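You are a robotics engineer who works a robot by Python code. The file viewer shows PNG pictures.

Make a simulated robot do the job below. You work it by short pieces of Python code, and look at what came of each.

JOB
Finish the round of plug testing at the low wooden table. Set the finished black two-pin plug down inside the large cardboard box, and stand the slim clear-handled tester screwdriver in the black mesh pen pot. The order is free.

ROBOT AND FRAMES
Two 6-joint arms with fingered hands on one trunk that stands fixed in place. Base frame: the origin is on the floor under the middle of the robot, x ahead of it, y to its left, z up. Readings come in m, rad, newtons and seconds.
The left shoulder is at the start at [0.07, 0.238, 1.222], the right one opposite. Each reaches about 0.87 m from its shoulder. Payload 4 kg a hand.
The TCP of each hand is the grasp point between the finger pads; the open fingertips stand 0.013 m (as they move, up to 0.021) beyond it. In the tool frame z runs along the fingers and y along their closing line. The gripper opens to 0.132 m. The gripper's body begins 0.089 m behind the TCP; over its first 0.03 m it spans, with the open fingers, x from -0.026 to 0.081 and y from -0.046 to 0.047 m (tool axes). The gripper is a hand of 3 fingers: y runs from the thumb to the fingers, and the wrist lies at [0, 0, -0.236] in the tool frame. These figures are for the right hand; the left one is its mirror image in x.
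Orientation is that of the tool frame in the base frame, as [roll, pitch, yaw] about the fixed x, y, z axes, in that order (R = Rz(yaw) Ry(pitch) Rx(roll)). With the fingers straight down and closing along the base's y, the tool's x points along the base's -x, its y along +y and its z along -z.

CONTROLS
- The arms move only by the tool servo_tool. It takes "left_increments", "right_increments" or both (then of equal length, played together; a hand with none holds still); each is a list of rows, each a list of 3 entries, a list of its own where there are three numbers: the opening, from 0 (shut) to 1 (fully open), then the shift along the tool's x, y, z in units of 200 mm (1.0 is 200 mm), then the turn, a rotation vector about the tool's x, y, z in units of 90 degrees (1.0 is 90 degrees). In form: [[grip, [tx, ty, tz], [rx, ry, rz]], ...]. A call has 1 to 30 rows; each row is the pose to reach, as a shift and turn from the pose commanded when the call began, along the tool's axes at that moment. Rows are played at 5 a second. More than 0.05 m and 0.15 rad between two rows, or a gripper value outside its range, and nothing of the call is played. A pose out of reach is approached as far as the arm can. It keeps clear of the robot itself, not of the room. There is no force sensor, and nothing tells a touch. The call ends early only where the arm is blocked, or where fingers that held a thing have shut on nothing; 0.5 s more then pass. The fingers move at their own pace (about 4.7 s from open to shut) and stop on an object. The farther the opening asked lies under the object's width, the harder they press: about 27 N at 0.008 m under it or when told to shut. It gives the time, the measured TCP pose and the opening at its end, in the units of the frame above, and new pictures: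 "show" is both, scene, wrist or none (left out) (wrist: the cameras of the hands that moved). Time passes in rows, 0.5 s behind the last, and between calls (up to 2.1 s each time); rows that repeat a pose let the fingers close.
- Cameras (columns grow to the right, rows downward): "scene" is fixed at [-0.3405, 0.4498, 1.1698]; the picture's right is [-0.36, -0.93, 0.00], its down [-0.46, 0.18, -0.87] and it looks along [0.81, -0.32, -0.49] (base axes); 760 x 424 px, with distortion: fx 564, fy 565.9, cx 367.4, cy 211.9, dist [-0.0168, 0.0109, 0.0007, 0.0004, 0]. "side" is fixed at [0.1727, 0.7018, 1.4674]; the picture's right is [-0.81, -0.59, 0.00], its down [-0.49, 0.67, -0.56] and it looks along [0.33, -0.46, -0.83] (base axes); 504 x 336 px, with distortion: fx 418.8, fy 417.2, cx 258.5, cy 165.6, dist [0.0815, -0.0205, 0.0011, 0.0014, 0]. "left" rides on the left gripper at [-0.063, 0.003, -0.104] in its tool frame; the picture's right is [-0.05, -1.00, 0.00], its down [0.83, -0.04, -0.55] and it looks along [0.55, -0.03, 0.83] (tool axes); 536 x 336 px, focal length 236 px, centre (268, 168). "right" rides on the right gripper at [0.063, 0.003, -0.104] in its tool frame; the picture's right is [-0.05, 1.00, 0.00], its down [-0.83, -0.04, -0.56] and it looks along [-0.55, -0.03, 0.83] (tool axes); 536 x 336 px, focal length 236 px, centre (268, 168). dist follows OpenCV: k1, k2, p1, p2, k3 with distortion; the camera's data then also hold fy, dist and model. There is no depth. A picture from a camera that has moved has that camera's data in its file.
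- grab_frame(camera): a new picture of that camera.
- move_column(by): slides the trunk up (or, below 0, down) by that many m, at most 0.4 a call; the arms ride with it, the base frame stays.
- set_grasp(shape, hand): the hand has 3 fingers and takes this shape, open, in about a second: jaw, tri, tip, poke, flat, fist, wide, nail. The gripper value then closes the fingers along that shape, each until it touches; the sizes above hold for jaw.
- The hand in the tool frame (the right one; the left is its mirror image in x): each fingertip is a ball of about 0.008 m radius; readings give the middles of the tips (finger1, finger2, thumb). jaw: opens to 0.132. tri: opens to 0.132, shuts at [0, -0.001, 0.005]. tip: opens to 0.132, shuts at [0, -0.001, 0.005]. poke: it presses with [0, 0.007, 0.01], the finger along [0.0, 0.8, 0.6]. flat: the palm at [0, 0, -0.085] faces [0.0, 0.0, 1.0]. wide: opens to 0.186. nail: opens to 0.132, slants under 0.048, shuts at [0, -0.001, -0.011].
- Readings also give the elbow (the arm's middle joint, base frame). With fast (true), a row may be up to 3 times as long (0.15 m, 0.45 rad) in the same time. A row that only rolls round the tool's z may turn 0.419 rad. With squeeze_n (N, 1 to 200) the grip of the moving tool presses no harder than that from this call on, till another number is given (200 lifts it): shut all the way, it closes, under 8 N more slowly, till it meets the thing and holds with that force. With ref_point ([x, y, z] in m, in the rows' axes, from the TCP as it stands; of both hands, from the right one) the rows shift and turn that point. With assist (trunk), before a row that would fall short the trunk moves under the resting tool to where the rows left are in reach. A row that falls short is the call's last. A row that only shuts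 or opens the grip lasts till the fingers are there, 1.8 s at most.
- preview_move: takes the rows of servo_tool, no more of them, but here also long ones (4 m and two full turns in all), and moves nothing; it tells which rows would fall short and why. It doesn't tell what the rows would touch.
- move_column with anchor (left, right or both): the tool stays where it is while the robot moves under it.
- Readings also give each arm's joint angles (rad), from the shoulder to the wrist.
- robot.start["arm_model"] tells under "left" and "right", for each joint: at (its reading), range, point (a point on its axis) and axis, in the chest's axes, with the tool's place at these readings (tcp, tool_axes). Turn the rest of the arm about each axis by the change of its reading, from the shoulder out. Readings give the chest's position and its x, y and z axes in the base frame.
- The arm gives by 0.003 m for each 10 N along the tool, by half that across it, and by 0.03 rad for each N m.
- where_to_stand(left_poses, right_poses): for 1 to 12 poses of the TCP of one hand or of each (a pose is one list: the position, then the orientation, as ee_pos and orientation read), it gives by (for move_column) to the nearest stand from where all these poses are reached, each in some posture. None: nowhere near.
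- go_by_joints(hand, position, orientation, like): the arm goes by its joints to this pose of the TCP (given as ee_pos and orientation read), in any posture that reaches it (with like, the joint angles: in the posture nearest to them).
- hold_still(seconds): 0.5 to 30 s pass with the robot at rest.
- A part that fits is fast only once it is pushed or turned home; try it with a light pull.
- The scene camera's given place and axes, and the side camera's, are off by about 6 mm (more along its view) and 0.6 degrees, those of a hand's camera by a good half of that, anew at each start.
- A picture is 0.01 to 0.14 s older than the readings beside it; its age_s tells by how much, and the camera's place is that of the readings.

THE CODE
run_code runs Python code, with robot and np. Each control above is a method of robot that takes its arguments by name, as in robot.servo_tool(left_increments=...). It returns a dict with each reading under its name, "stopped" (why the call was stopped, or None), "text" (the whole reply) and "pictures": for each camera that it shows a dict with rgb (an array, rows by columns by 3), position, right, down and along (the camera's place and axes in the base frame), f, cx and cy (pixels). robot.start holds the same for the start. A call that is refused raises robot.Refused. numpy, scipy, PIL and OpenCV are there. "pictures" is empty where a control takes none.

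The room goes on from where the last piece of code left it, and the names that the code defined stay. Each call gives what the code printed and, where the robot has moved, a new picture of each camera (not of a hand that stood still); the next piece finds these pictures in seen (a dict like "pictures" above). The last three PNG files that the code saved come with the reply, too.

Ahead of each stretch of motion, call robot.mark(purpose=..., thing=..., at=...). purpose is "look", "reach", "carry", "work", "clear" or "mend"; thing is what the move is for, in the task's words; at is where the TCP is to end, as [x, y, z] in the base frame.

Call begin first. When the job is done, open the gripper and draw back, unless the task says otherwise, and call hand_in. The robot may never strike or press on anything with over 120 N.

Request:
begin()

```text
The code runs in /workdir/runs/start0.
t: 0.0
left_ee_pos: [0.2853, 0.3468, 0.8127]
left_orientation: [-3.141, -0.002, -3.141]
left_grip_width: 0.1319
left_shape: jaw
left_fingertips: [[-0.0127, 0.074, 0.0045], [0.0117, 0.0742, 0.0046], [-0.0001, -0.0749, 0.0039]]
left_joint angles: [-0.525, 1.197, 0.0, 2.367, 0.948, -1.445, 2.306]
left_elbow: [0.0367, 0.5369, 1.1093]
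right_ee_pos: [0.3294, -0.2366, 0.7719]
right_orientation: [-3.14, 0.0, 3.14]
right_grip_width: 0.132
right_shape: jaw
right_fingertips: [[0.0118, 0.0744, 0.0058], [-0.0121, 0.0734, 0.0058], [-0.0009, -0.0748, 0.0043]]
right_joint angles: [-0.22, 0.0, 0.0, 2.231, 0.0, -2.011, -1.571]
right_elbow: [0.0285, -0.2389, 0.9]
trunk travel left (down, up): [-0.667, 0.273]
chest position: [0.0007, 0.0018, 1.2199]
chest axes: [[1.0, 0.0, -0.001], [0.0, 1.0, -0.0009], [0.001, 0.0009, 1.0]]
at 0 s; pictures: scene, right, left, side
```

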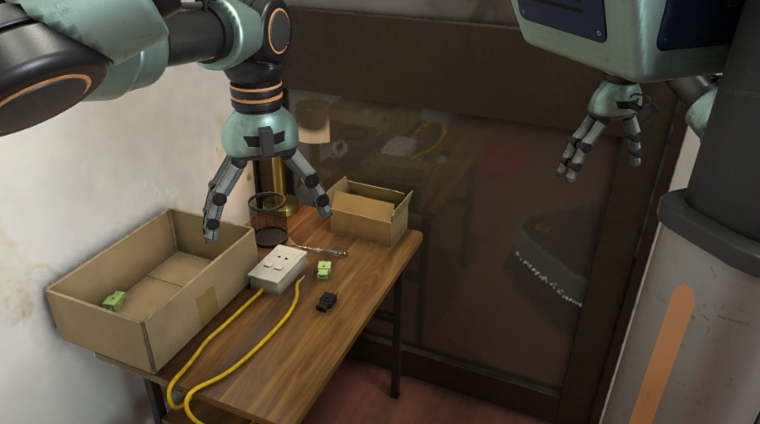

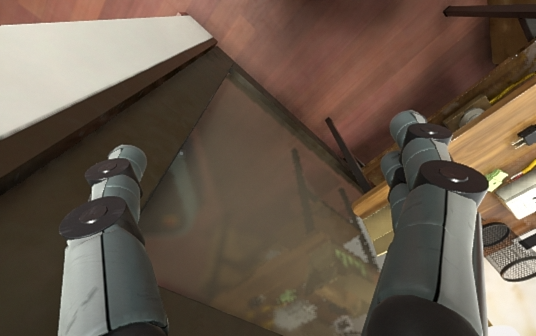

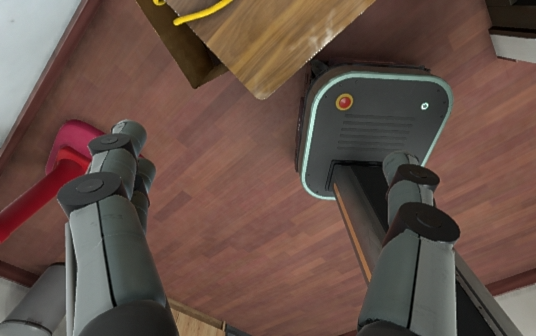

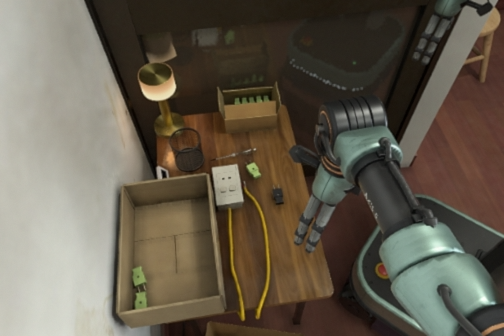

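```python
from PIL import Image
import cv2, json
S=robot.start
print(S.keys())
P=S['pictures']
for k,v in P.items():
    print(k,{a:(b if a!='rgb' else b.shape) for a,b in v.items()})
print(S['arm_model'])
def crop(p,box,s,name):
    im=Image.fromarray(p['rgb']).crop(box)
    im=im.resize((im.width*s,im.height*s),Image.BICUBIC)
    im.save(name)
crop(P['scene'],(230,170,430,330),6,'a.png')
crop(P['side'],(150,100,310,230),7,'b.png')
```

```text
dict_keys(['stopped', 'text', 't', 'left_ee_pos', 'left_orientation', 'left_grip_width', 'left_shape', 'left_fingertips', 'left_joint angles', 'left_elbow', 'right_ee_pos', 'right_orientation', 'right_grip_width', 'right_shape', 'right_fingertips', 'right_joint angles', 'right_elbow', 'trunk travel left (down, up)', 'chest position', 'chest axes', 'pictures', 'arm_model'])
scene {'position': array([-0.3405,  0.4498,  1.1698]), 'right': array([-0.3635, -0.9316,  0.    ]), 'down': array([-0.4568,  0.1782, -0.8715]), 'along': array([ 0.8119, -0.3168, -0.4903]), 'f': 564.0, 'cx': 367.4, 'cy': 211.9, 'fy': 565.9, 'dist': array([-0.0168,  0.0109,  0.0007,  0.0004,  0.    ]), 'model': 'radial', 'age_s': 0.128, 'rgb': (424, 760, 3)}
right {'position': array([ 0.2665, -0.2341,  0.878 ]), 'right': array([ 5.310e-02,  9.985e-01, -7.000e-04]), 'down': array([ 0.8305, -0.0437,  0.5553]), 'along': array([ 0.5544, -0.0301, -0.8317]), 'f': 235.8, 'cx': 268.0, 'cy': 168.0, 'age_s': 0.136, 'rgb': (336, 536, 3)}
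left {'position': array([0.3476, 0.35  , 0.9149]), 'right': array([ 5.100e-02, -9.987e-01,  2.000e-04]), 'down': array([-0.8294, -0.0422,  0.557 ]), 'along': array([-0.5563, -0.0285, -0.8305]), 'f': 235.8, 'cx': 268.0, 'cy': 168.0, 'age_s': 0.141, 'rgb': (336, 536, 3)}
side {'position': array([0.1727, 0.7018, 1.4674]), 'right': array([-0.8087, -0.5882,  0.    ]), 'down': array([-0.4862,  0.6686, -0.5627]), 'along': array([ 0.331 , -0.455 , -0.8267]), 'f': 418.8, 'cx': 258.5, 'cy': 165.6, 'fy': 417.2, 'dist': array([ 0.0815, -0.0205,  0.0011,  0.0014,  0.    ]), 'model': 'radial', 'age_s': 0.116, 'rgb': (336, 504, 3)}
{'left': {'at': [-0.52465, 1.19712, 0.0, 2.36597, 0.94771, -1.44548, 2.30488], 'range': [[-1.15192, 2.96706], [-0.40143, 2.56563], [0.0, 0.0], [0.03491, 2.51327], [-2.86234, 2.86234], [-2.00713, 2.00713], [-3.00197, 3.00197]], 'point': [[0.0688, 0.1668, 0.0006], [0.0688, 0.2366, 0.0007], [0.0512, 0.3262, -0.0296], [0.0361, 0.5351, -0.1153], [0.1252, 0.4876, -0.1452], [0.2832, 0.345, -0.172], [0.2833, 0.345, -0.227]], 'axis': [[0.0, -1.0, -0.0009], [0.866, 0.0004, -0.5001], [0.0, 0.0, 0.0], [-0.4656, -0.3644, -0.8065], [-0.7367, 0.6646, 0.125], [-0.67, -0.7424, -0.0014], [-0.001, -0.001, 1.0]], 'slides': [False, False, False, False, False, False, False], 'tcp': [0.2834, 0.3452, -0.4084], 'tool_axes': [[-1.0, 0.0001, -0.001], [0.0001, 1.0, 0.001], [0.001, 0.001, -1.0]]}, 'right': {'at': [-0.21939, 0.00017, 0.0, 2.23071, 0.0, -2.0101, -1.57062], 'range': [[-1.15192, 2.96706], [-0.40143, 2.56563], [0.0, 0.0], [0.03491, 2.51327], [-2.86234, 2.86234], [-2.00713, 2.00713], [-3.00197, 3.00197]], 'point': [[0.0688, -0.1689, 0.0004], [0.0688, -0.2387, 0.0003], [0.0479, -0.2387, -0.0936], [0.0286, -0.2385, -0.3191], [0.1326, -0.2385, -0.303], [0.3265, -0.2386, -0.2113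], [0.3267, -0.2385, -0.2663]], 'axis': [[0.0, -1.0, -0.0009], [-0.9763, -0.0002, 0.2166], [0.0, 0.0, 0.0], [0.0, -1.0, -0.0007], [0.9041, -0.0003, 0.4274], [0.0, -1.0, -0.0008], [0.0024, 0.0008, -1.0]], 'slides': [False, False, False, False, False, False, False], 'tcp': [0.3271, -0.2384, -0.4477], 'tool_axes': [[-1.0, 0.0001, -0.0024], [0.0, 1.0, 0.0008], [0.0024, 0.0008, -1.0]]}}
at 0 s; pictures: a.png, b.png
```

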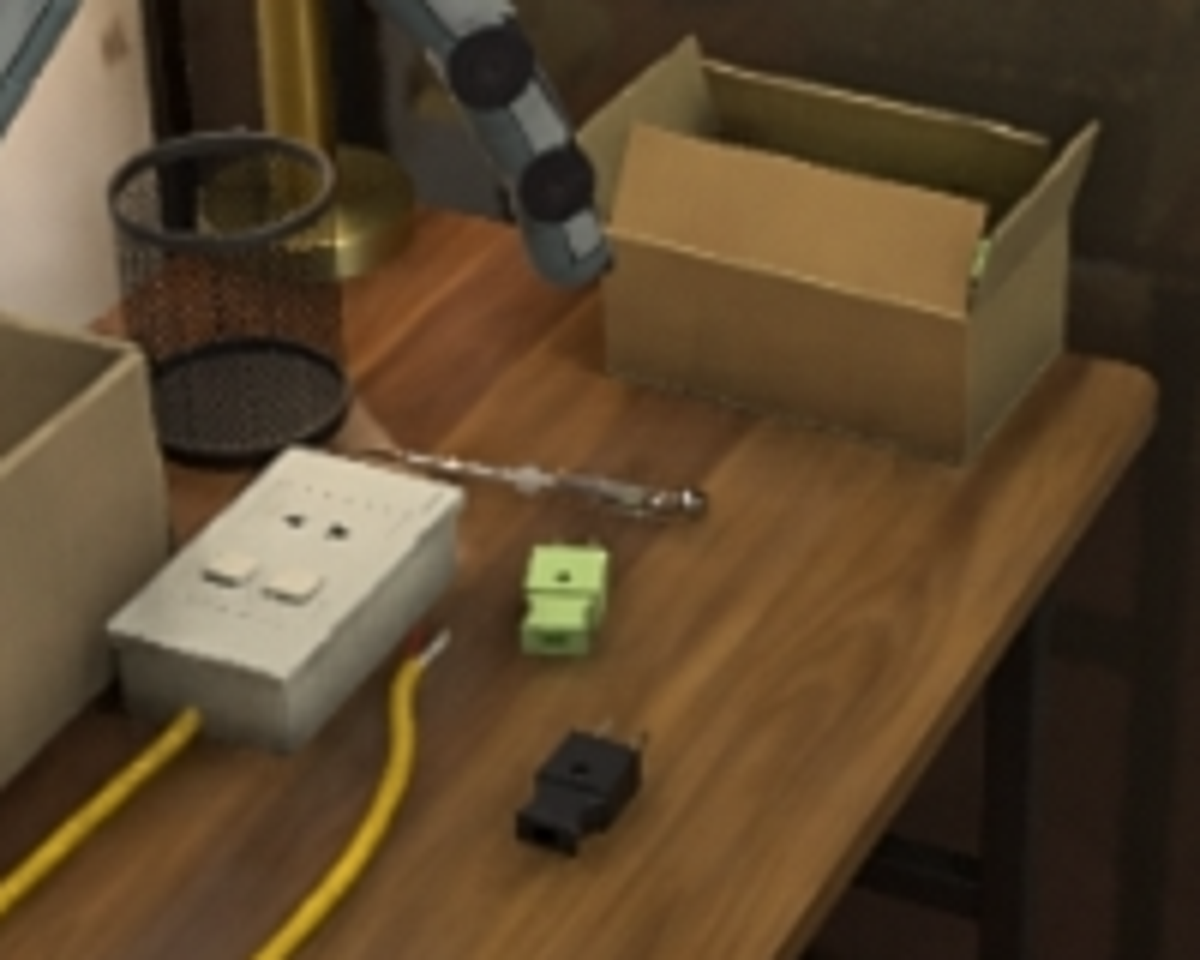

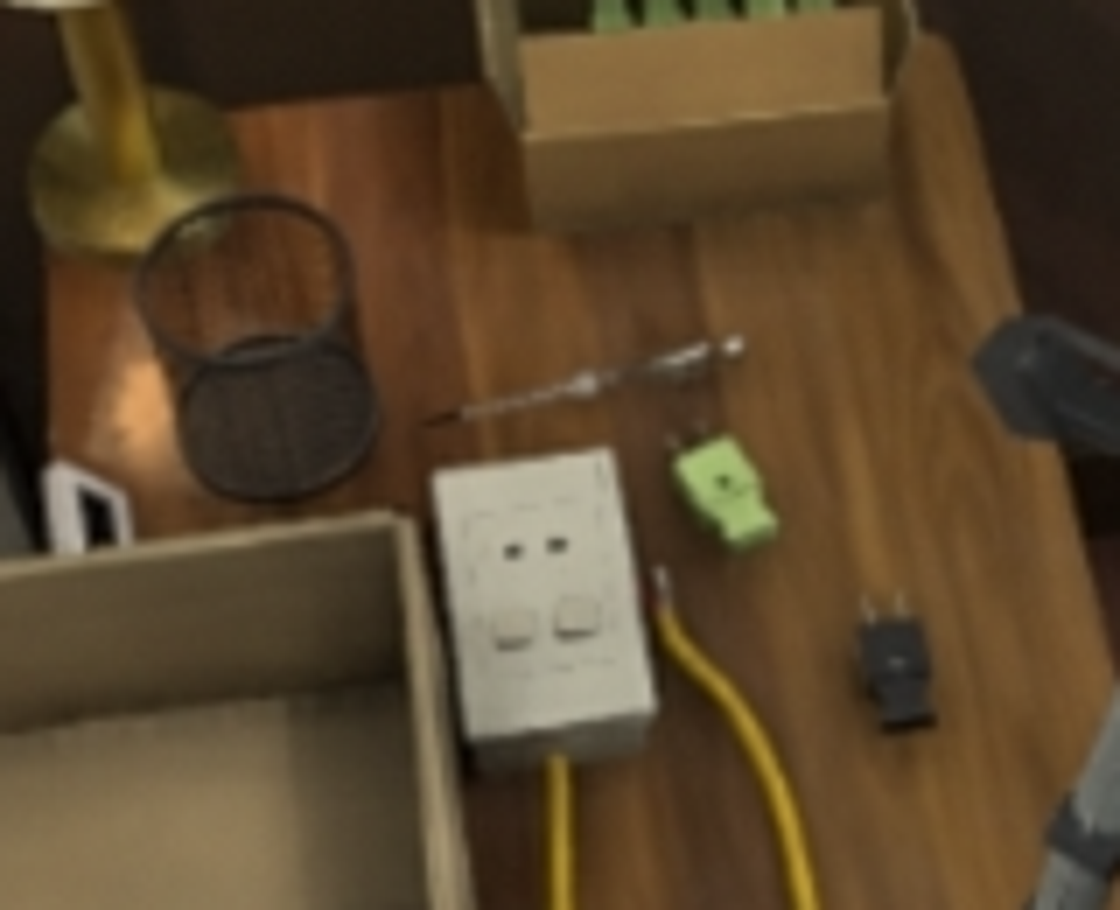

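```python
from scipy.spatial.transform import Rotation as Rot
def ray(p,uv):
    K=np.array([[p['f'],0,p['cx']],[0,p.get('fy',p['f']),p['cy']],[0,0,1.]])
    d=np.array(p.get('dist',np.zeros(5)),float)
    x=cv2.undistortPoints(np.array([[uv]],float),K,d)[0,0]
    v=p['right']*x[0]+p['down']*x[1]+p['along']
    return np.array(p['position']),v/np.linalg.norm(v)
def proj(p,X):
    X=np.atleast_2d(X)-p['position']
    c=np.stack([X@p['right'],X@p['down'],X@p['along']],1)
    K=np.array([[p['f'],0,p['cx']],[0,p.get('fy',p['f']),p['cy']],[0,0,1.]])
    d=np.array(p.get('dist',np.zeros(5)),float)
    return cv2.projectPoints(c,np.zeros(3),np.zeros(3),K,d)[0][:,0]
def tri(*obs):
    A=np.zeros((3,3));b=np.zeros(3);rs=[ray(p,uv) for p,uv in obs]
    for o,v in rs:
        M=np.eye(3)-np.outer(v,v);A+=M;b+=M@o
    X=np.linalg.solve(A,b)
    return X,[round(float(np.linalg.norm(np.cross(X-o,v))),4) for o,v in rs]
def onz(p,uv,z):
    o,v=ray(p,uv);return o+v*(z-o[2])/v[2]
np.set_printoptions(precision=4,suppress=True)
sc,sd=P['scene'],P['side']
A=lambda x,y:(230+(x+.5)/6-.5,170+(y+.5)/6-.5)
B=lambda x,y:(150+(x+.5)/7-.5,100+(y+.5)/7-.5)
pts={'blk screw':(A(580,768),B(897,662)),'grn screw':(A(563,576),B(724,483)),'sd cap':(A(692,500),B(735,346)),'sd collar':(A(530,480),B(585,383)),
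'hole1':(A(294,521),B(513,551)),'hole2':(A(338,531),B(558,545)),'sock FL':(A(290,448),B(434,471)),'sock FR':(A(463,490),B(610,449)),'sock NR':(A(287,678),B(655,708)),'sock NL':(A(108,630),B(470,738)),
'sock NR bot':(A(288,752),B(645,752)),
'pot top':(A(222,187),B(245,280)),'pot bot':(A(246,400),B(278,418)),
'smallbox bot R':(A(965,465),B(885,195)),'smallbox bot L':(A(607,372),B(535,232)),'smallbox top R':(A(968,315),B(885,103)),'bigbox cornertop':(A(135,347),B(405,515))}
for k,(a,b) in pts.items(): print(k,*tri((sc,a),(sd,b)))
crop(sc,(30,180,330,424),4,'a.png')
crop(sd,(100,150,350,336),5,'b.png')
crop(P['right'],(416,90,536,300),5,'c.png')
```

```text
blk screw [0.4584 0.2218 0.5218] [0.0029, 0.0029]
grn screw [0.5583 0.1955 0.5222] [0.0024, 0.0024]
sd cap [0.5973 0.1358 0.5145] [0.0017, 0.0017]
sd collar [0.6376 0.183  0.5093] [0.0019, 0.0019]
hole1 [0.5969 0.2763 0.5397] [0.0024, 0.0024]
hole2 [0.5846 0.2645 0.5404] [0.0025, 0.0025]
sock FL [0.6446 0.2658 0.5381] [0.0016, 0.0016]
sock FR [0.5963 0.2179 0.5387] [0.002, 0.002]
sock NR [0.513  0.2987 0.5393] [0.0024, 0.0024]
sock NL [0.5604 0.3462 0.5376] [0.0031, 0.0031]
sock NR bot [0.5166 0.301  0.5078] [0.0035, 0.0035]
pot top [0.7272 0.267  0.598 ] [0.0029, 0.0029]
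pot bot [0.7271 0.2666 0.5085] [0.0036, 0.0036]
smallbox bot R [0.5966 0.0309 0.5059] [0.0002, 0.0002]
smallbox bot L [0.7046 0.132  0.5052] [0.0013, 0.0013]
smallbox top R [0.5977 0.0318 0.5667] [0.0017, 0.0017]
bigbox cornertop [0.6029 0.3207 0.6135] [0.0021, 0.0021]
at 0 s; pictures: a.png, b.png, c.png
```

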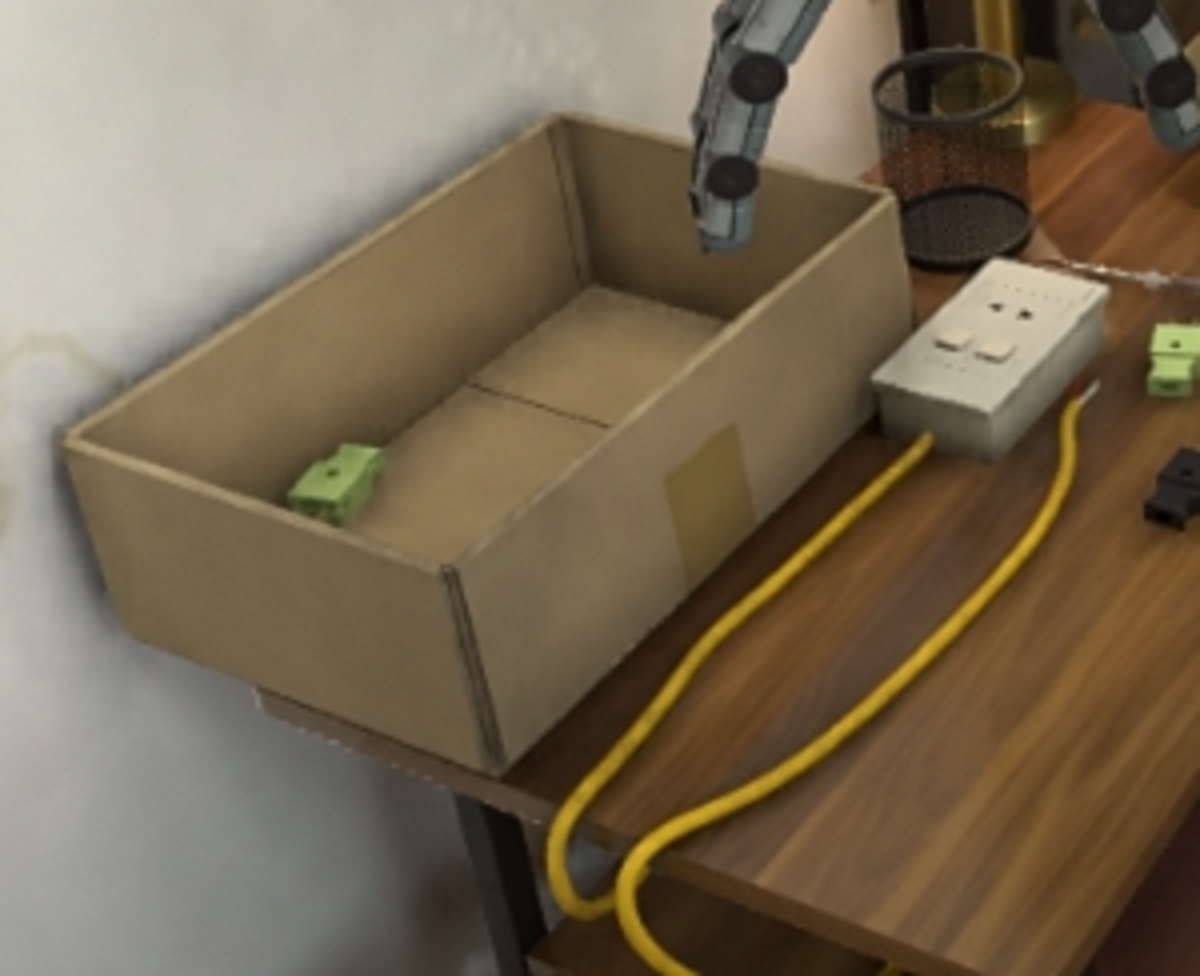

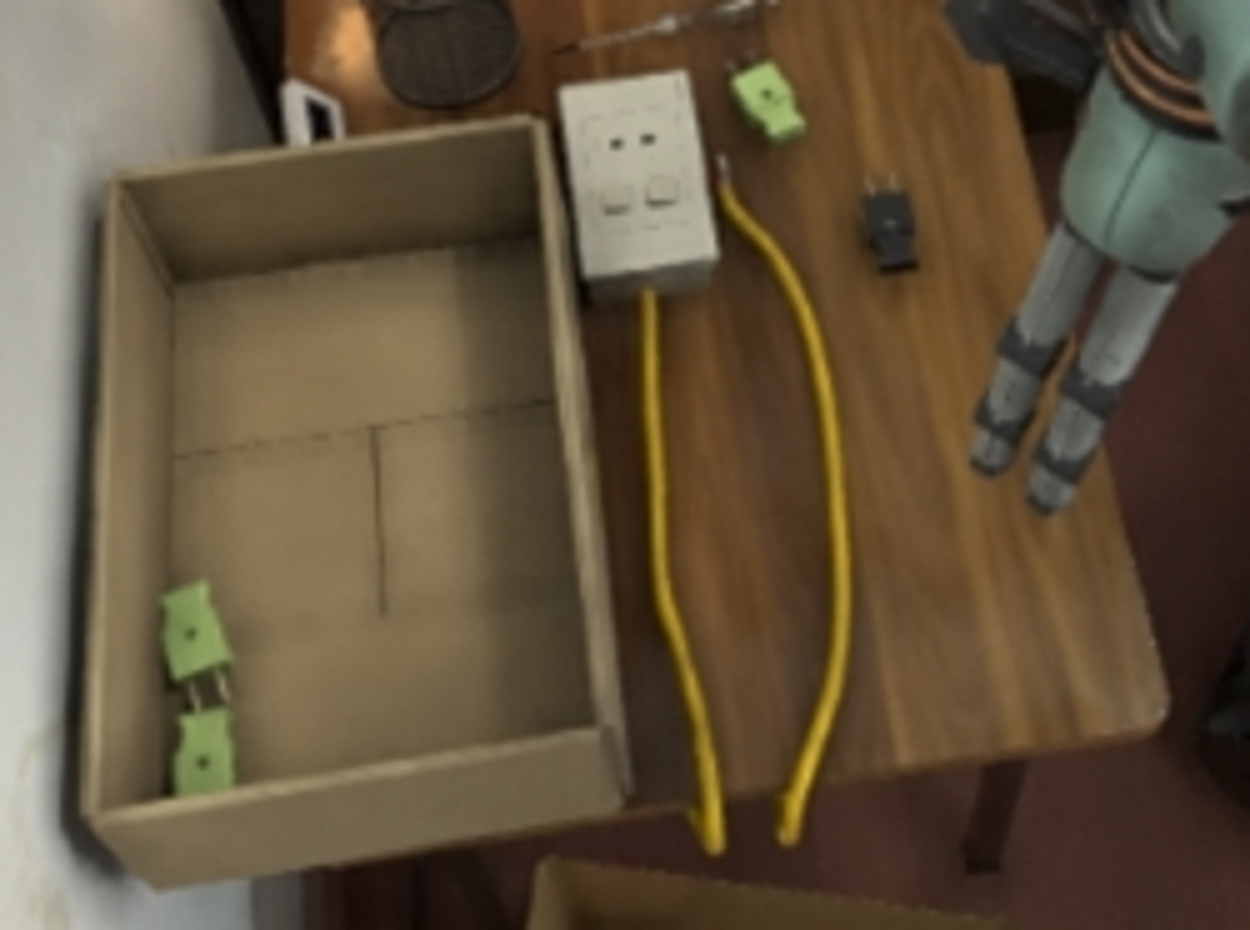

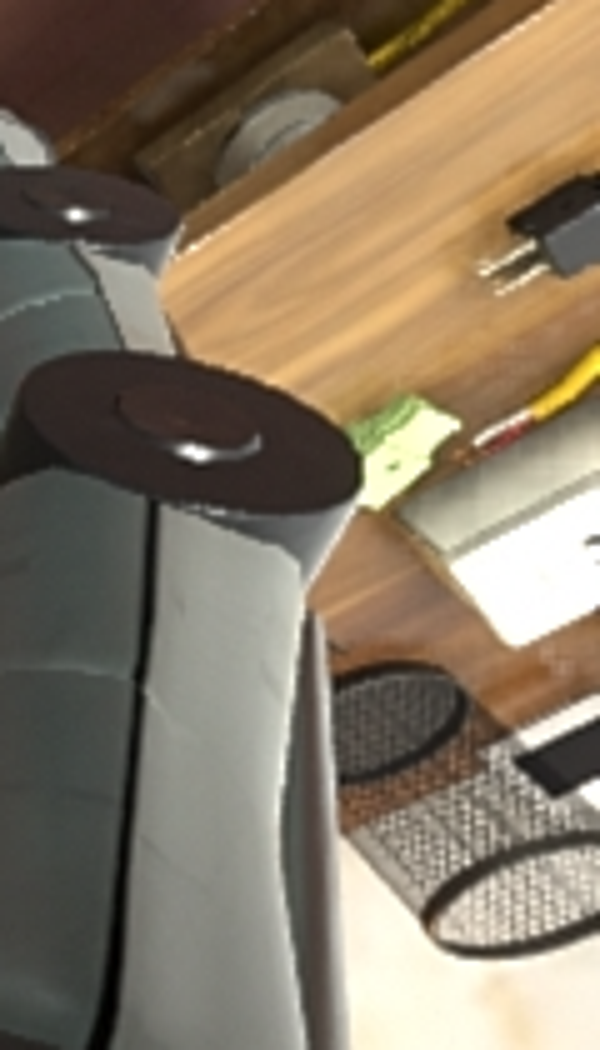

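```python
A2=lambda x,y:(30+(x+.5)/4-.5,180+(y+.5)/4-.5)
B2=lambda x,y:(100+(x+.5)/5-.5,150+(y+.5)/5-.5)
for k,(a,b) in {'box far L':(A2(556,116),B2(112,180)),'box far R':(A2(890,193),B2(540,120)),'box near R':(A2(447,568),B2(612,725)),'box near L':(A2(68,438),B2(90,820)),'box near R bot':(A2(500,775),B2(627,805)),'floor far L':(A2(593,285),B2(175,288)),'seam L':(A2(468,384),B2(175,458)),'grn in box':(A2(332,472),B2(191,634))}.items(): print(k,*tri((sc,a),(sd,b)))
zt=0.505
for k,uv,z in [('sd tip',B(422,424),.508),('sd cap end',B(748,343),.512),('collar',B(585,383),.51),('blk pins',B(884,600),.513),('blk FL',B(860,622),.522),('blk FR',B(922,616),.522),('blk tail L',B(882,715),.52),('blk tail R',B(932,710),.52),('pot L',B(135,283),.598),('pot R',B(355,277),.598),('lamp base',B(138,170),.515)]: print(k,onz(sd,uv,z))
for k,uv,z in [('blk FL',A(572,730),.522),('blk FR',A(641,752),.522),('blk tail L',A(517,812),.52),('blk tail R',A(577,830),.52),('pot L',A(108,195),.598),('pot R',A(336,178),.598)]: print('sc',k,onz(sc,uv,z))
crop(sc,(200,60,420,260),5,'a.png')
crop(sd,(110,20,310,180),6,'b.png')
```

```text
box far L [0.7467 0.465  0.6092] [0.0025, 0.0025]
box far R [0.6021 0.321  0.6128] [0.0023, 0.0023]
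box near R [0.3884 0.5296 0.6154] [0.0025, 0.0025]
box near L [0.5343 0.6742 0.6108] [0.0049, 0.0049]
box near R bot [0.388  0.5307 0.5098] [0.0038, 0.0038]
floor far L [0.7391 0.464  0.5099] [0.0035, 0.0035]
seam L [0.6713 0.5305 0.5087] [0.0036, 0.0036]
grn in box [0.593  0.5901 0.5274] [0.004, 0.004]
sd tip [0.6777 0.2387 0.508 ]
sd cap end [0.5945 0.132  0.512 ]
collar [0.6366 0.1856 0.51  ]
blk pins [0.4798 0.2009 0.513 ]
blk FL [0.4787 0.2189 0.522 ]
blk FR [0.4614 0.203  0.522 ]
blk tail L [0.4498 0.246  0.52  ]
blk tail R [0.4361 0.2334 0.52  ]
pot L [0.758  0.2953 0.598 ]
pot R [0.6937 0.2449 0.598 ]
lamp base [0.854  0.2114 0.515 ]
sc blk FL [0.4794 0.2154 0.522 ]
sc blk FR [0.461  0.1989 0.522 ]
sc blk tail L [0.4493 0.2425 0.52  ]
sc blk tail R [0.4346 0.2281 0.52  ]
sc pot L [0.7392 0.3032 0.598 ]
sc pot R [0.7221 0.2244 0.598 ]
at 0 s; pictures: a.png, b.png
```

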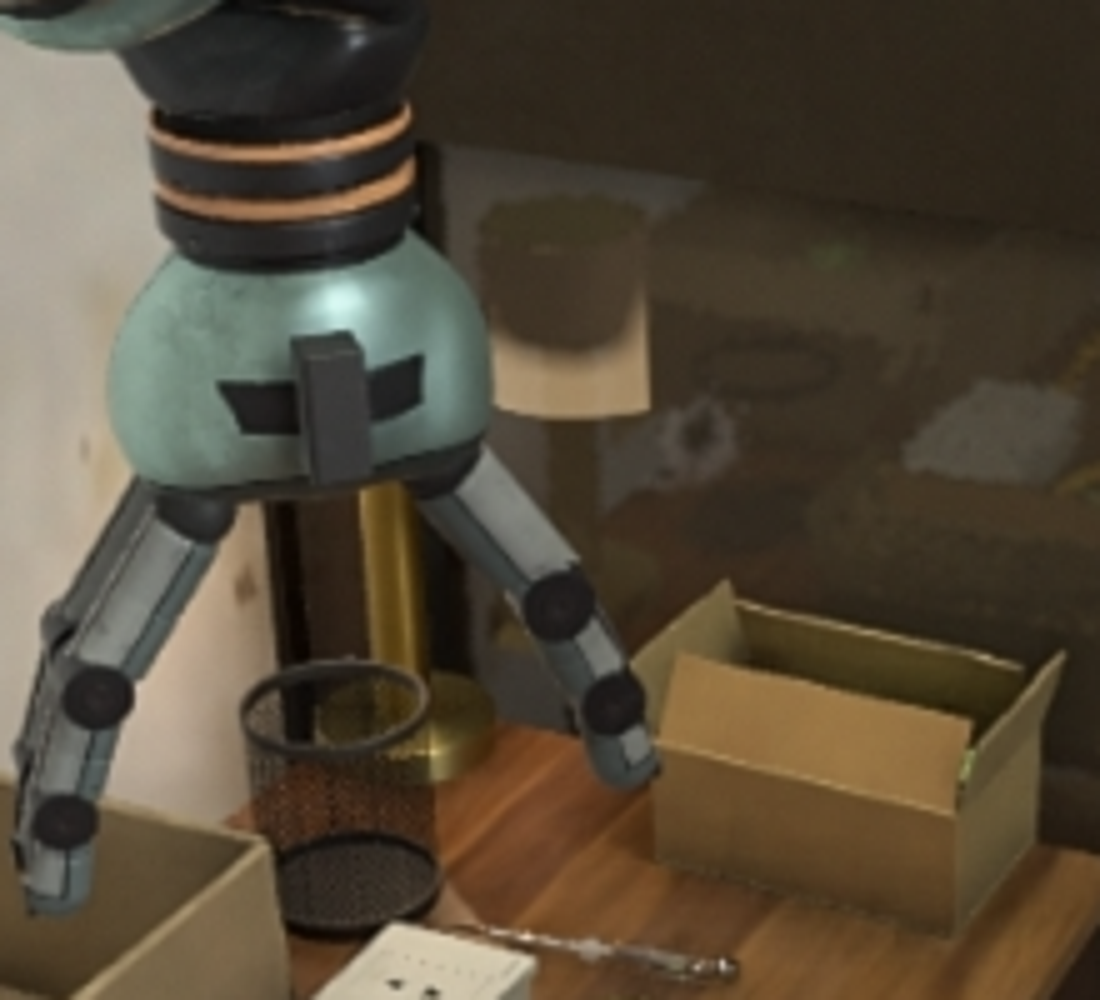

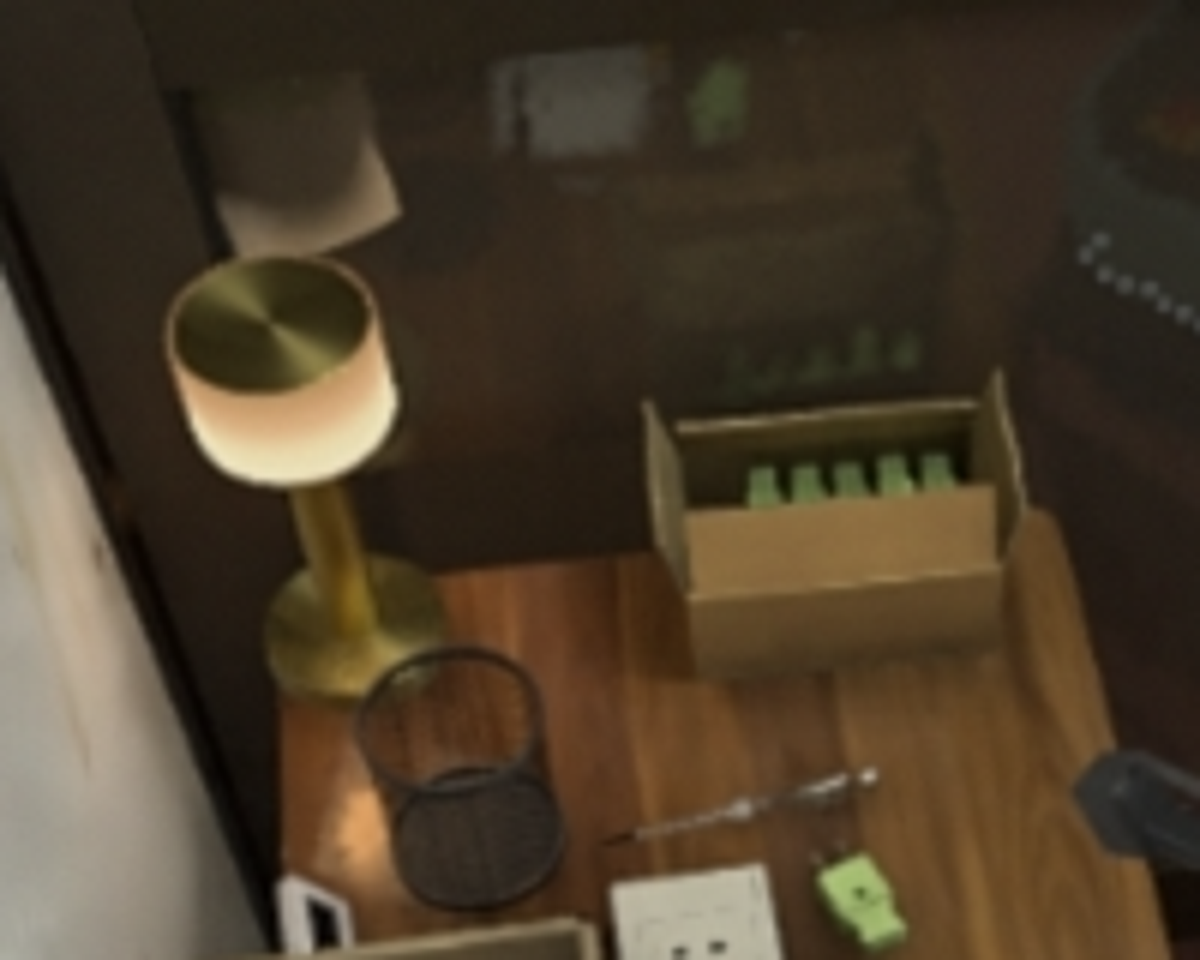

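```python
from scipy.optimize import least_squares
AM=S['arm_model']['left']
def fk(q,chest):
    T=np.eye(4);pts=[]
    for i in range(7):
        ax=np.array(AM['axis'][i]);p=np.array(AM['point'][i])
        pts.append(T[:3,:3]@p+T[:3,3]+chest)
        if np.linalg.norm(ax)<.5: continue
        R=Rot.from_rotvec(ax/np.linalg.norm(ax)*(q[i]-AM['at'][i])).as_matrix()
        M=np.eye(4);M[:3,:3]=R;M[:3,3]=p-R@p;T=T@M
    return T[:3,:3]@np.array(AM['tcp'])+T[:3,3]+chest, T[:3,:3]@np.array(AM['tool_axes']).T, pts
idx=[0,1,3,4,5,6]
lo=np.array(AM['range'])[idx,0];hi=np.array(AM['range'])[idx,1]
def ik(p,R,chest,q0):
    def f(x):
        q=np.zeros(7);q[idx]=x
        a,b,_=fk(q,chest);return np.r_[a-p,.2*Rot.from_matrix(b@R.T).as_rotvec()]
    r=least_squares(f,np.clip(np.array(q0)[idx],lo+1e-4,hi-1e-4),bounds=(lo,hi))
    q=np.zeros(7);q[idx]=r.x;return q,np.linalg.norm(r.fun)
def Rdown(yaw): return Rot.from_euler('xyz',[np.pi,0,np.radians(yaw)]).as_matrix()
def Rpot(head,al):
    h=np.array([np.cos(np.radians(head)),np.sin(np.radians(head)),0]);k=np.array([0,0,1.]);a=np.radians(al)
    z=h*np.cos(a)-k*np.sin(a);x=-k*np.cos(a)-h*np.sin(a)
    return np.stack([x,np.cross(z,x),z],1)
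for dz in (-.2,-.25,-.3):
    ch=np.array(S['chest position'])+[0,0,dz];q=S['left_joint angles'];print(dz)
    for n,p,R in [('plug',[.462,.218,.52],Rdown(134)),('box up',[.555,.49,.67],Rdown(134)),('box',[.555,.49,.525],Rdown(134)),('sd',[.61,.152,.505],Rdown(52))]+[(f'pot{h}',[.73,.267,.62],Rpot(h,20)) for h in (-90,-60,-45,-20,0,20)]:
        q,e=ik(np.array(p),R,ch,q);print('  ',n,q,round(e,4),fk(q,ch)[2][3],fk(q,ch)[2][5])
rc=P['right']
U=np.array([.7071,-.7071,0]);V=np.array([.7071,.7071,0])
for uv in [(216,42),(187,14),(240,63),(300,123),(345,170)]:
    X=onz(rc,uv,0);print(uv,X,X@U,X@V)
B3=lambda x,y:(110+(x+.5)/6-.5,20+(y+.5)/6-.5)
for z in (.72,.74,.76,.78):print(z,onz(sd,B3(272,323),z),onz(sd,B3(168,330),z))
for uv in [B3(450,574),B3(1040,508),B3(283,800)]:
    X=onz(sd,uv,.505);print(X,X@U,X@V)
crop(sc,(500,40,760,424),3,'a.png')
crop(sd,(330,0,504,200),5,'b.png')
```

```text
-0.2
   plug [ 0.1551 -0.0641  0.      1.659  -0.0643 -1.8149  0.7624] 0.0 [0.1486 0.2181 0.7092] [0.462  0.2179 0.7564]
   box up [ 0.6599  0.5747  0.      1.2005  0.4733 -1.9099  0.5582] 0.0 [0.2582 0.4128 0.8266] [0.555  0.4899 0.9064]
   box [ 0.6185  0.4714  0.      0.8399  0.3802 -1.5191  0.4596] 0.0 [0.2595 0.3841 0.8055] [0.555  0.4899 0.7614]
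   sd [ 0.7213 -0.1517  0.      0.7425 -0.1133 -1.471  -0.5511] 0.0 [0.3013 0.1901 0.8025] [0.6099 0.152  0.7414]
   pot-90 [ 1.0207  0.3298  0.      0.1873  1.2717 -1.4256 -0.4373] 0.0885 [0.3437 0.3423 0.8878] [0.6136 0.4446 0.7571]
   pot-60 [ 0.9442  0.3258  0.      0.1873  1.5042 -1.1988 -0.3327] 0.0227 [0.3331 0.3411 0.867 ] [0.5925 0.4422 0.7158]
   pot-45 [ 0.6864  0.3161  0.      0.6107  1.5569 -1.0065 -0.0692] 0.0 [0.2858 0.3382 0.8041] [0.5729 0.424  0.7009]
   pot-20 [ 0.3624  0.2231  0.      1.1701  1.1042 -0.533   0.5918] 0.0 [0.2084 0.3095 0.7391] [0.5212 0.3429 0.7009]
   pot0 [ 0.2971  0.0652  0.      1.295   0.1088 -0.3722  1.5223] 0.0 [0.1919 0.2595 0.7236] [0.5079 0.267  0.7009]
   pot20 [ 0.3468 -0.1043  0.      1.2207 -0.899  -0.5132  2.4415] 0.0 [0.2061 0.2053 0.731 ] [0.5213 0.1911 0.7009]
-0.25
   plug [ 0.1899 -0.0723  0.      1.7764 -0.076  -1.9667  0.7524] 0.0 [0.1594 0.2155 0.6623] [0.462  0.2179 0.7564]
   box up [ 0.7164  0.603   0.      1.2574  0.5008 -2.0071  0.5755] 0.0036 [0.2655 0.4203 0.7914] [0.5528 0.4915 0.9046]
   box [ 0.602   0.5115  0.      1.0107  0.4181 -1.6701  0.5037] 0.0 [0.2525 0.3955 0.7574] [0.555  0.4899 0.7614]
   sd [ 0.6942 -0.1644  0.      0.9468 -0.1254 -1.6479 -0.567 ] 0.0 [0.2949 0.1861 0.7468] [0.6099 0.152  0.7414]
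   pot-90 [ 1.0851  0.3434  0.      0.1873  1.2687 -1.5044 -0.3837] 0.076 [0.3504 0.3464 0.8564] [0.6269 0.4528 0.744 ]
   pot-60 [ 1.0145  0.3446  0.      0.1873  1.4727 -1.2811 -0.2677] 0.0078 [0.3415 0.3468 0.8369] [0.6093 0.4535 0.7054]
   pot-45 [ 1.0595  0.3302  0.      0.0349  1.5839 -1.1493 -0.328 ] 0.0251 [0.3486 0.3424 0.8486] [0.6005 0.4451 0.686 ]
   pot-20 [ 0.9869  0.2769  0.      0.0349  1.8786 -0.8992 -0.4228] 0.0794 [0.3433 0.3261 0.8258] [0.5869 0.4128 0.6426]
   pot0 [ 0.8763  0.0923  0.      0.0349  2.8623 -0.647  -1.2731] 0.1102 [0.334  0.2681 0.7895] [0.564  0.2975 0.5736]
   pot20 [ 0.9401  0.0905  0.      0.0349  2.8623 -0.4238 -1.1785] 0.1361 [0.345  0.2675 0.8067] [0.5884 0.2963 0.6058]
-0.3
   plug [ 0.1825 -0.1108  0.      1.9104 -0.1407 -2.0071  0.7186] 0.021 [0.1569 0.2032 0.6128] [0.4453 0.2116 0.7439]
   box up [ 0.7113  0.6844  0.      1.3615  0.6362 -2.0071  0.6341] 0.026 [0.2544 0.4412 0.7523] [0.5312 0.501  0.8943]
   box [ 0.6204  0.5477  0.      1.1278  0.4508 -1.8014  0.5369] 0.0 [0.253  0.4055 0.7156] [0.555  0.4899 0.7614]
   sd [ 0.7064 -0.1758  0.      1.0829 -0.1358 -1.7958 -0.5787] 0.0 [0.2972 0.1825 0.7   ] [0.6099 0.152  0.7414]
   pot-90 [ 1.1525  0.3546  0.      0.1873  1.2654 -1.5759 -0.3263] 0.0655 [0.3563 0.3498 0.8261] [0.6387 0.4594 0.7331]
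   pot-60 [ 1.1712  0.3582  0.      0.0349  1.4259 -1.3423 -0.2765] 0.0035 [0.3577 0.3508 0.8316] [0.6233 0.4619 0.6993]
   pot-45 [ 1.1414  0.3496  0.      0.0349  1.5161 -1.2243 -0.2409] 0.039 [0.3558 0.3482 0.8227] [0.6182 0.4568 0.6821]
   pot-20 [ 1.0821  0.3102  0.      0.0349  1.7232 -0.9811 -0.2612] 0.0966 [0.3531 0.3363 0.8039] [0.6103 0.4331 0.6462]
   pot0 [ 0.9331  0.1341  0.      0.0349  2.6844 -0.6956 -1.0892] 0.1343 [0.3426 0.2814 0.7557] [0.5833 0.3239 0.5541]
   pot20 [ 0.9914  0.094   0.      0.0349  2.8623 -0.4429 -1.1878] 0.1573 [0.353  0.2686 0.7711] [0.6063 0.2986 0.5831]
(216, 42) [ 0.3435 -0.4107  0.    ] 0.5332769889331561 -0.047540150399323765
(187, 14) [ 0.2619 -0.4874  0.    ] 0.529869007585185 -0.15946957197130307
(240, 63) [ 0.4116 -0.3392  0.    ] 0.5309138413894526 0.051147874583109786
(300, 123) [ 0.6439 -0.1276  0.    ] 0.545546417515886 0.36508729827932485
(345, 170) [0.8808 0.0796 0.    ] 0.5665152439109525 0.6791322096637146
0.72 [0.849  0.2158 0.72  ] [0.8807 0.2446 0.72  ]
0.74 [0.8309 0.2289 0.74  ] [0.8618 0.2568 0.74  ]
0.76 [0.8128 0.2419 0.76  ] [0.8428 0.2691 0.76  ]
0.78 [0.7947 0.2549 0.78  ] [0.8239 0.2813 0.78  ]
[0.8472 0.1541 0.505 ] 0.4900908715452265 0.7079902154758061
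[ 0.6323 -0.0579  0.505 ] 0.488031458283864 0.40616485024700094
[0.8164 0.3061 0.505 ] 0.3608451082807888 0.7936957791709326
at 0 s; pictures: a.png, b.png
```

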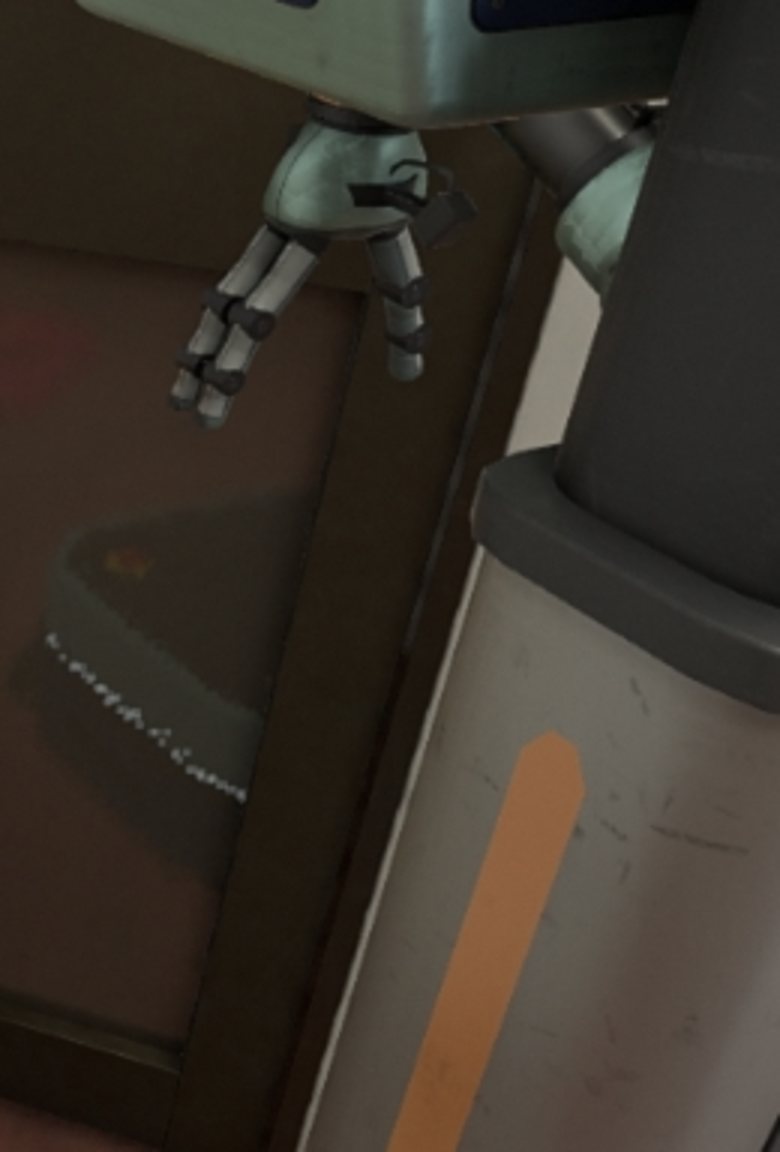

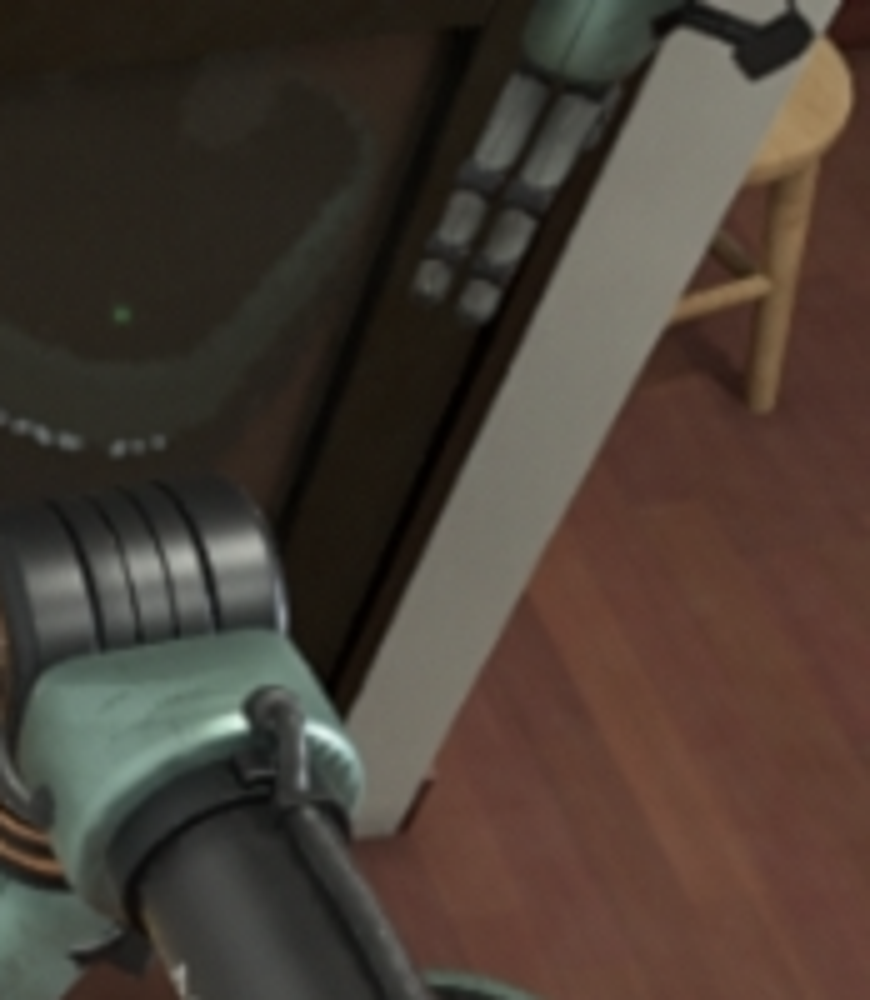

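```python
from scipy.interpolate import PchipInterpolator, CubicSpline
from scipy.spatial.transform import Slerp
last=S
def cur(r=None):
    r=r or last
    return np.array(r['left_ee_pos']),Rot.from_euler('xyz',r['left_orientation']).as_matrix()
def torows(poses,base=None):
    p0,R0=base or cur()
    return [[float(np.clip(g/0.132,0,1)),(R0.T@(p-p0)/.2).tolist(),(Rot.from_matrix(R0.T@R).as_rotvec()/(np.pi/2)).tolist()] for p,R,g in poses]
def path(wps,n,g0,base=None):
    # wps: list of (pos,R,opening); smooth path, eased in time
    p0,R0=base or cur()
    W=[(p0,R0,g0)]+[(np.array(p,float),R,g) for p,R,g in wps]
    d=[0]
    for a,b in zip(W,W[1:]):
        d.append(d[-1]+max(np.linalg.norm(a[0]-b[0]),.25*Rot.from_matrix(a[1].T@b[1]).magnitude(),1e-4))
    d=np.array(d)/d[-1]
    fp=PchipInterpolator(d,[w[0] for w in W]);fr=PchipInterpolator(d,[Rot.from_matrix(w[1]@R0.T).as_rotvec() for w in W]);
    t=np.arange(1,n+1)/n;s=.25*t+.75*(3*t**2-2*t**3)
    return [(fp(x),Rot.from_rotvec(fr(x)).as_matrix()@R0,float(np.interp(x,d,[w[2] for w in W]))) for x in s]
def check(poses,verbose=True):
    q=last['left_joint angles'];ch=np.array(last['chest position']);pp,Rp=cur()
    for p,R,g in poses:
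        q,e=ik(p,R,ch,q)
        if verbose: print(p,round(g,3),'step',round(np.linalg.norm(p-pp),3),round(Rot.from_matrix(Rp.T@R).magnitude(),3),q[idx].round(2),round(e,4))
        pp,Rp=p,R
def show(r):
    for k in ['stopped','t','left_ee_pos','left_orientation','left_grip_width','left_fingertips','left_joint angles','left_elbow','chest position']: print(k,r.get(k))
def go(poses,base=None,**kw):
    global last
    last=robot.servo_tool(left_increments=torows(poses,base),**kw);show(last);return last
ps=path([([.4605,.2195,.77],Rdown(134),.05)],15,.132)
check(ps)
print(robot.preview_move(left_increments=torows(ps))['text'])
```

```text
[0.2899 0.3435 0.8116] 0.13 step 0.006 0.021 [-0.46  1.08  2.35  0.91 -1.56  2.22] 0.0
[0.2975 0.3379 0.8097] 0.126 step 0.01 0.035 [-0.4   0.94  2.34  0.85 -1.67  2.11] 0.0
[0.3077 0.3305 0.8072] 0.122 step 0.013 0.047 [-0.33  0.79  2.31  0.76 -1.79  1.98] 0.0
[0.32   0.3216 0.8042] 0.116 step 0.016 0.056 [-0.26  0.65  2.28  0.66 -1.89  1.84] 0.0
[0.334  0.3114 0.8008] 0.109 step 0.018 0.064 [-0.2   0.52  2.24  0.55 -1.96  1.69] 0.0
[0.3491 0.3005 0.7972] 0.102 step 0.019 0.069 [-0.14  0.4   2.2   0.44 -2.01  1.54] 0.0005
[0.3649 0.289  0.7933] 0.095 step 0.02 0.072 [-0.1   0.32  2.16  0.37 -2.01  1.41] 0.0044
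[0.3809 0.2773 0.7894] 0.087 step 0.02 0.074 [-0.06  0.24  2.11  0.27 -2.01  1.27] 0.0067
[0.3967 0.2658 0.7855] 0.08 step 0.02 0.072 [-0.01  0.15  2.05  0.18 -2.01  1.14] 0.007
[0.4118 0.2549 0.7819] 0.073 step 0.019 0.069 [ 0.04  0.08  1.99  0.09 -2.01  1.03] 0.0055
[0.4258 0.2447 0.7785] 0.066 step 0.018 0.064 [ 0.08  0.03  1.93  0.03 -2.01  0.94] 0.0028
[0.4381 0.2358 0.7755] 0.06 step 0.016 0.056 [ 0.13 -0.01  1.88 -0.01 -2.01  0.87] 0.0
[0.4483 0.2284 0.773 ] 0.056 step 0.013 0.047 [ 0.15 -0.04  1.84 -0.04 -1.99  0.81] 0.0
[0.4559 0.2228 0.7711] 0.052 step 0.01 0.035 [ 0.17 -0.06  1.8  -0.06 -1.98  0.78] 0.0
[0.4605 0.2195 0.77  ] 0.05 step 0.006 0.021 [ 0.19 -0.07  1.78 -0.07 -1.97  0.75] 0.0
left hand would fall short: row 7, 8, 9, 10, 11 (row 7: joint 5 at its end (1 is at the shoulder); short by 0.011 m and 0.035 rad; another posture of the arm reaches the last pose; with assist the robot looks for a place from which the rows are in reach)
left fingertips at the last pose, as now bent (base frame): [[0.521, 0.261, 0.765], [0.504, 0.279, 0.765], [0.405, 0.166, 0.766]]
at 0 s; pictures: scene, side
```

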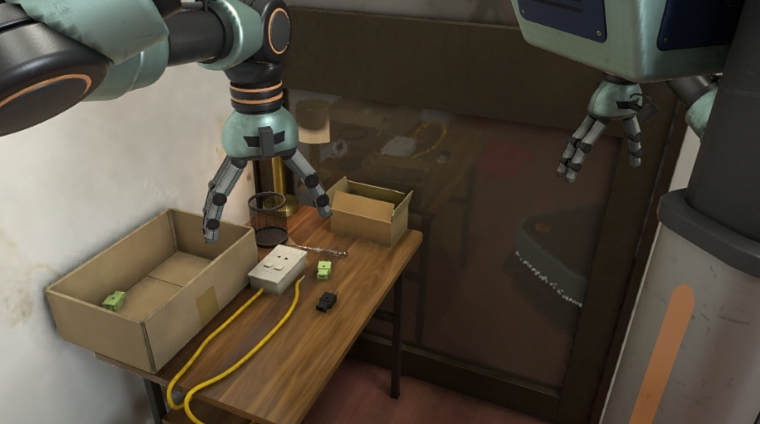

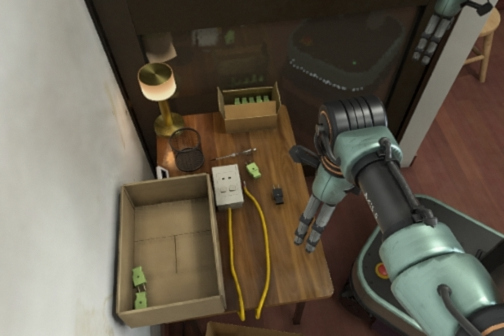

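```python
ps=path([([.373,.283,.768],Rdown(157),.09),([.4605,.2195,.752],Rdown(134),.05)],15,.132)
pv=robot.preview_move(left_increments=torows(ps))['text'];print(pv)
if 'fall short' not in pv:
    robot.mark(purpose='reach',thing='black two-pin plug',at=[.4605,.2195,.752])
    r1=go(ps,show='both');H1=r1['pictures']
    crop(H1['left'],(168,0,368,160),6,'a.png')
```

```text
every row is in reach
left fingertips at the last pose, as now bent (base frame): [[0.521, 0.261, 0.747], [0.504, 0.279, 0.747], [0.405, 0.166, 0.748]]
stopped None
t 4.0
left_ee_pos [0.4596, 0.2175, 0.752]
left_orientation [-3.138, -0.001, 2.341]
left_grip_width 0.0505
left_fingertips [[-0.0115, 0.0336, 0.0051], [0.0119, 0.0334, 0.005], [-0.0003, -0.0347, 0.0038]]
left_joint angles [0.164, -0.065, 0.0, 1.751, -0.068, -1.918, 0.757]
left_elbow [0.1533, 0.2174, 0.9119]
chest position [0.0023, -0.0003, 1.2215]
at 4 s; pictures: scene, left, side, a.png
```

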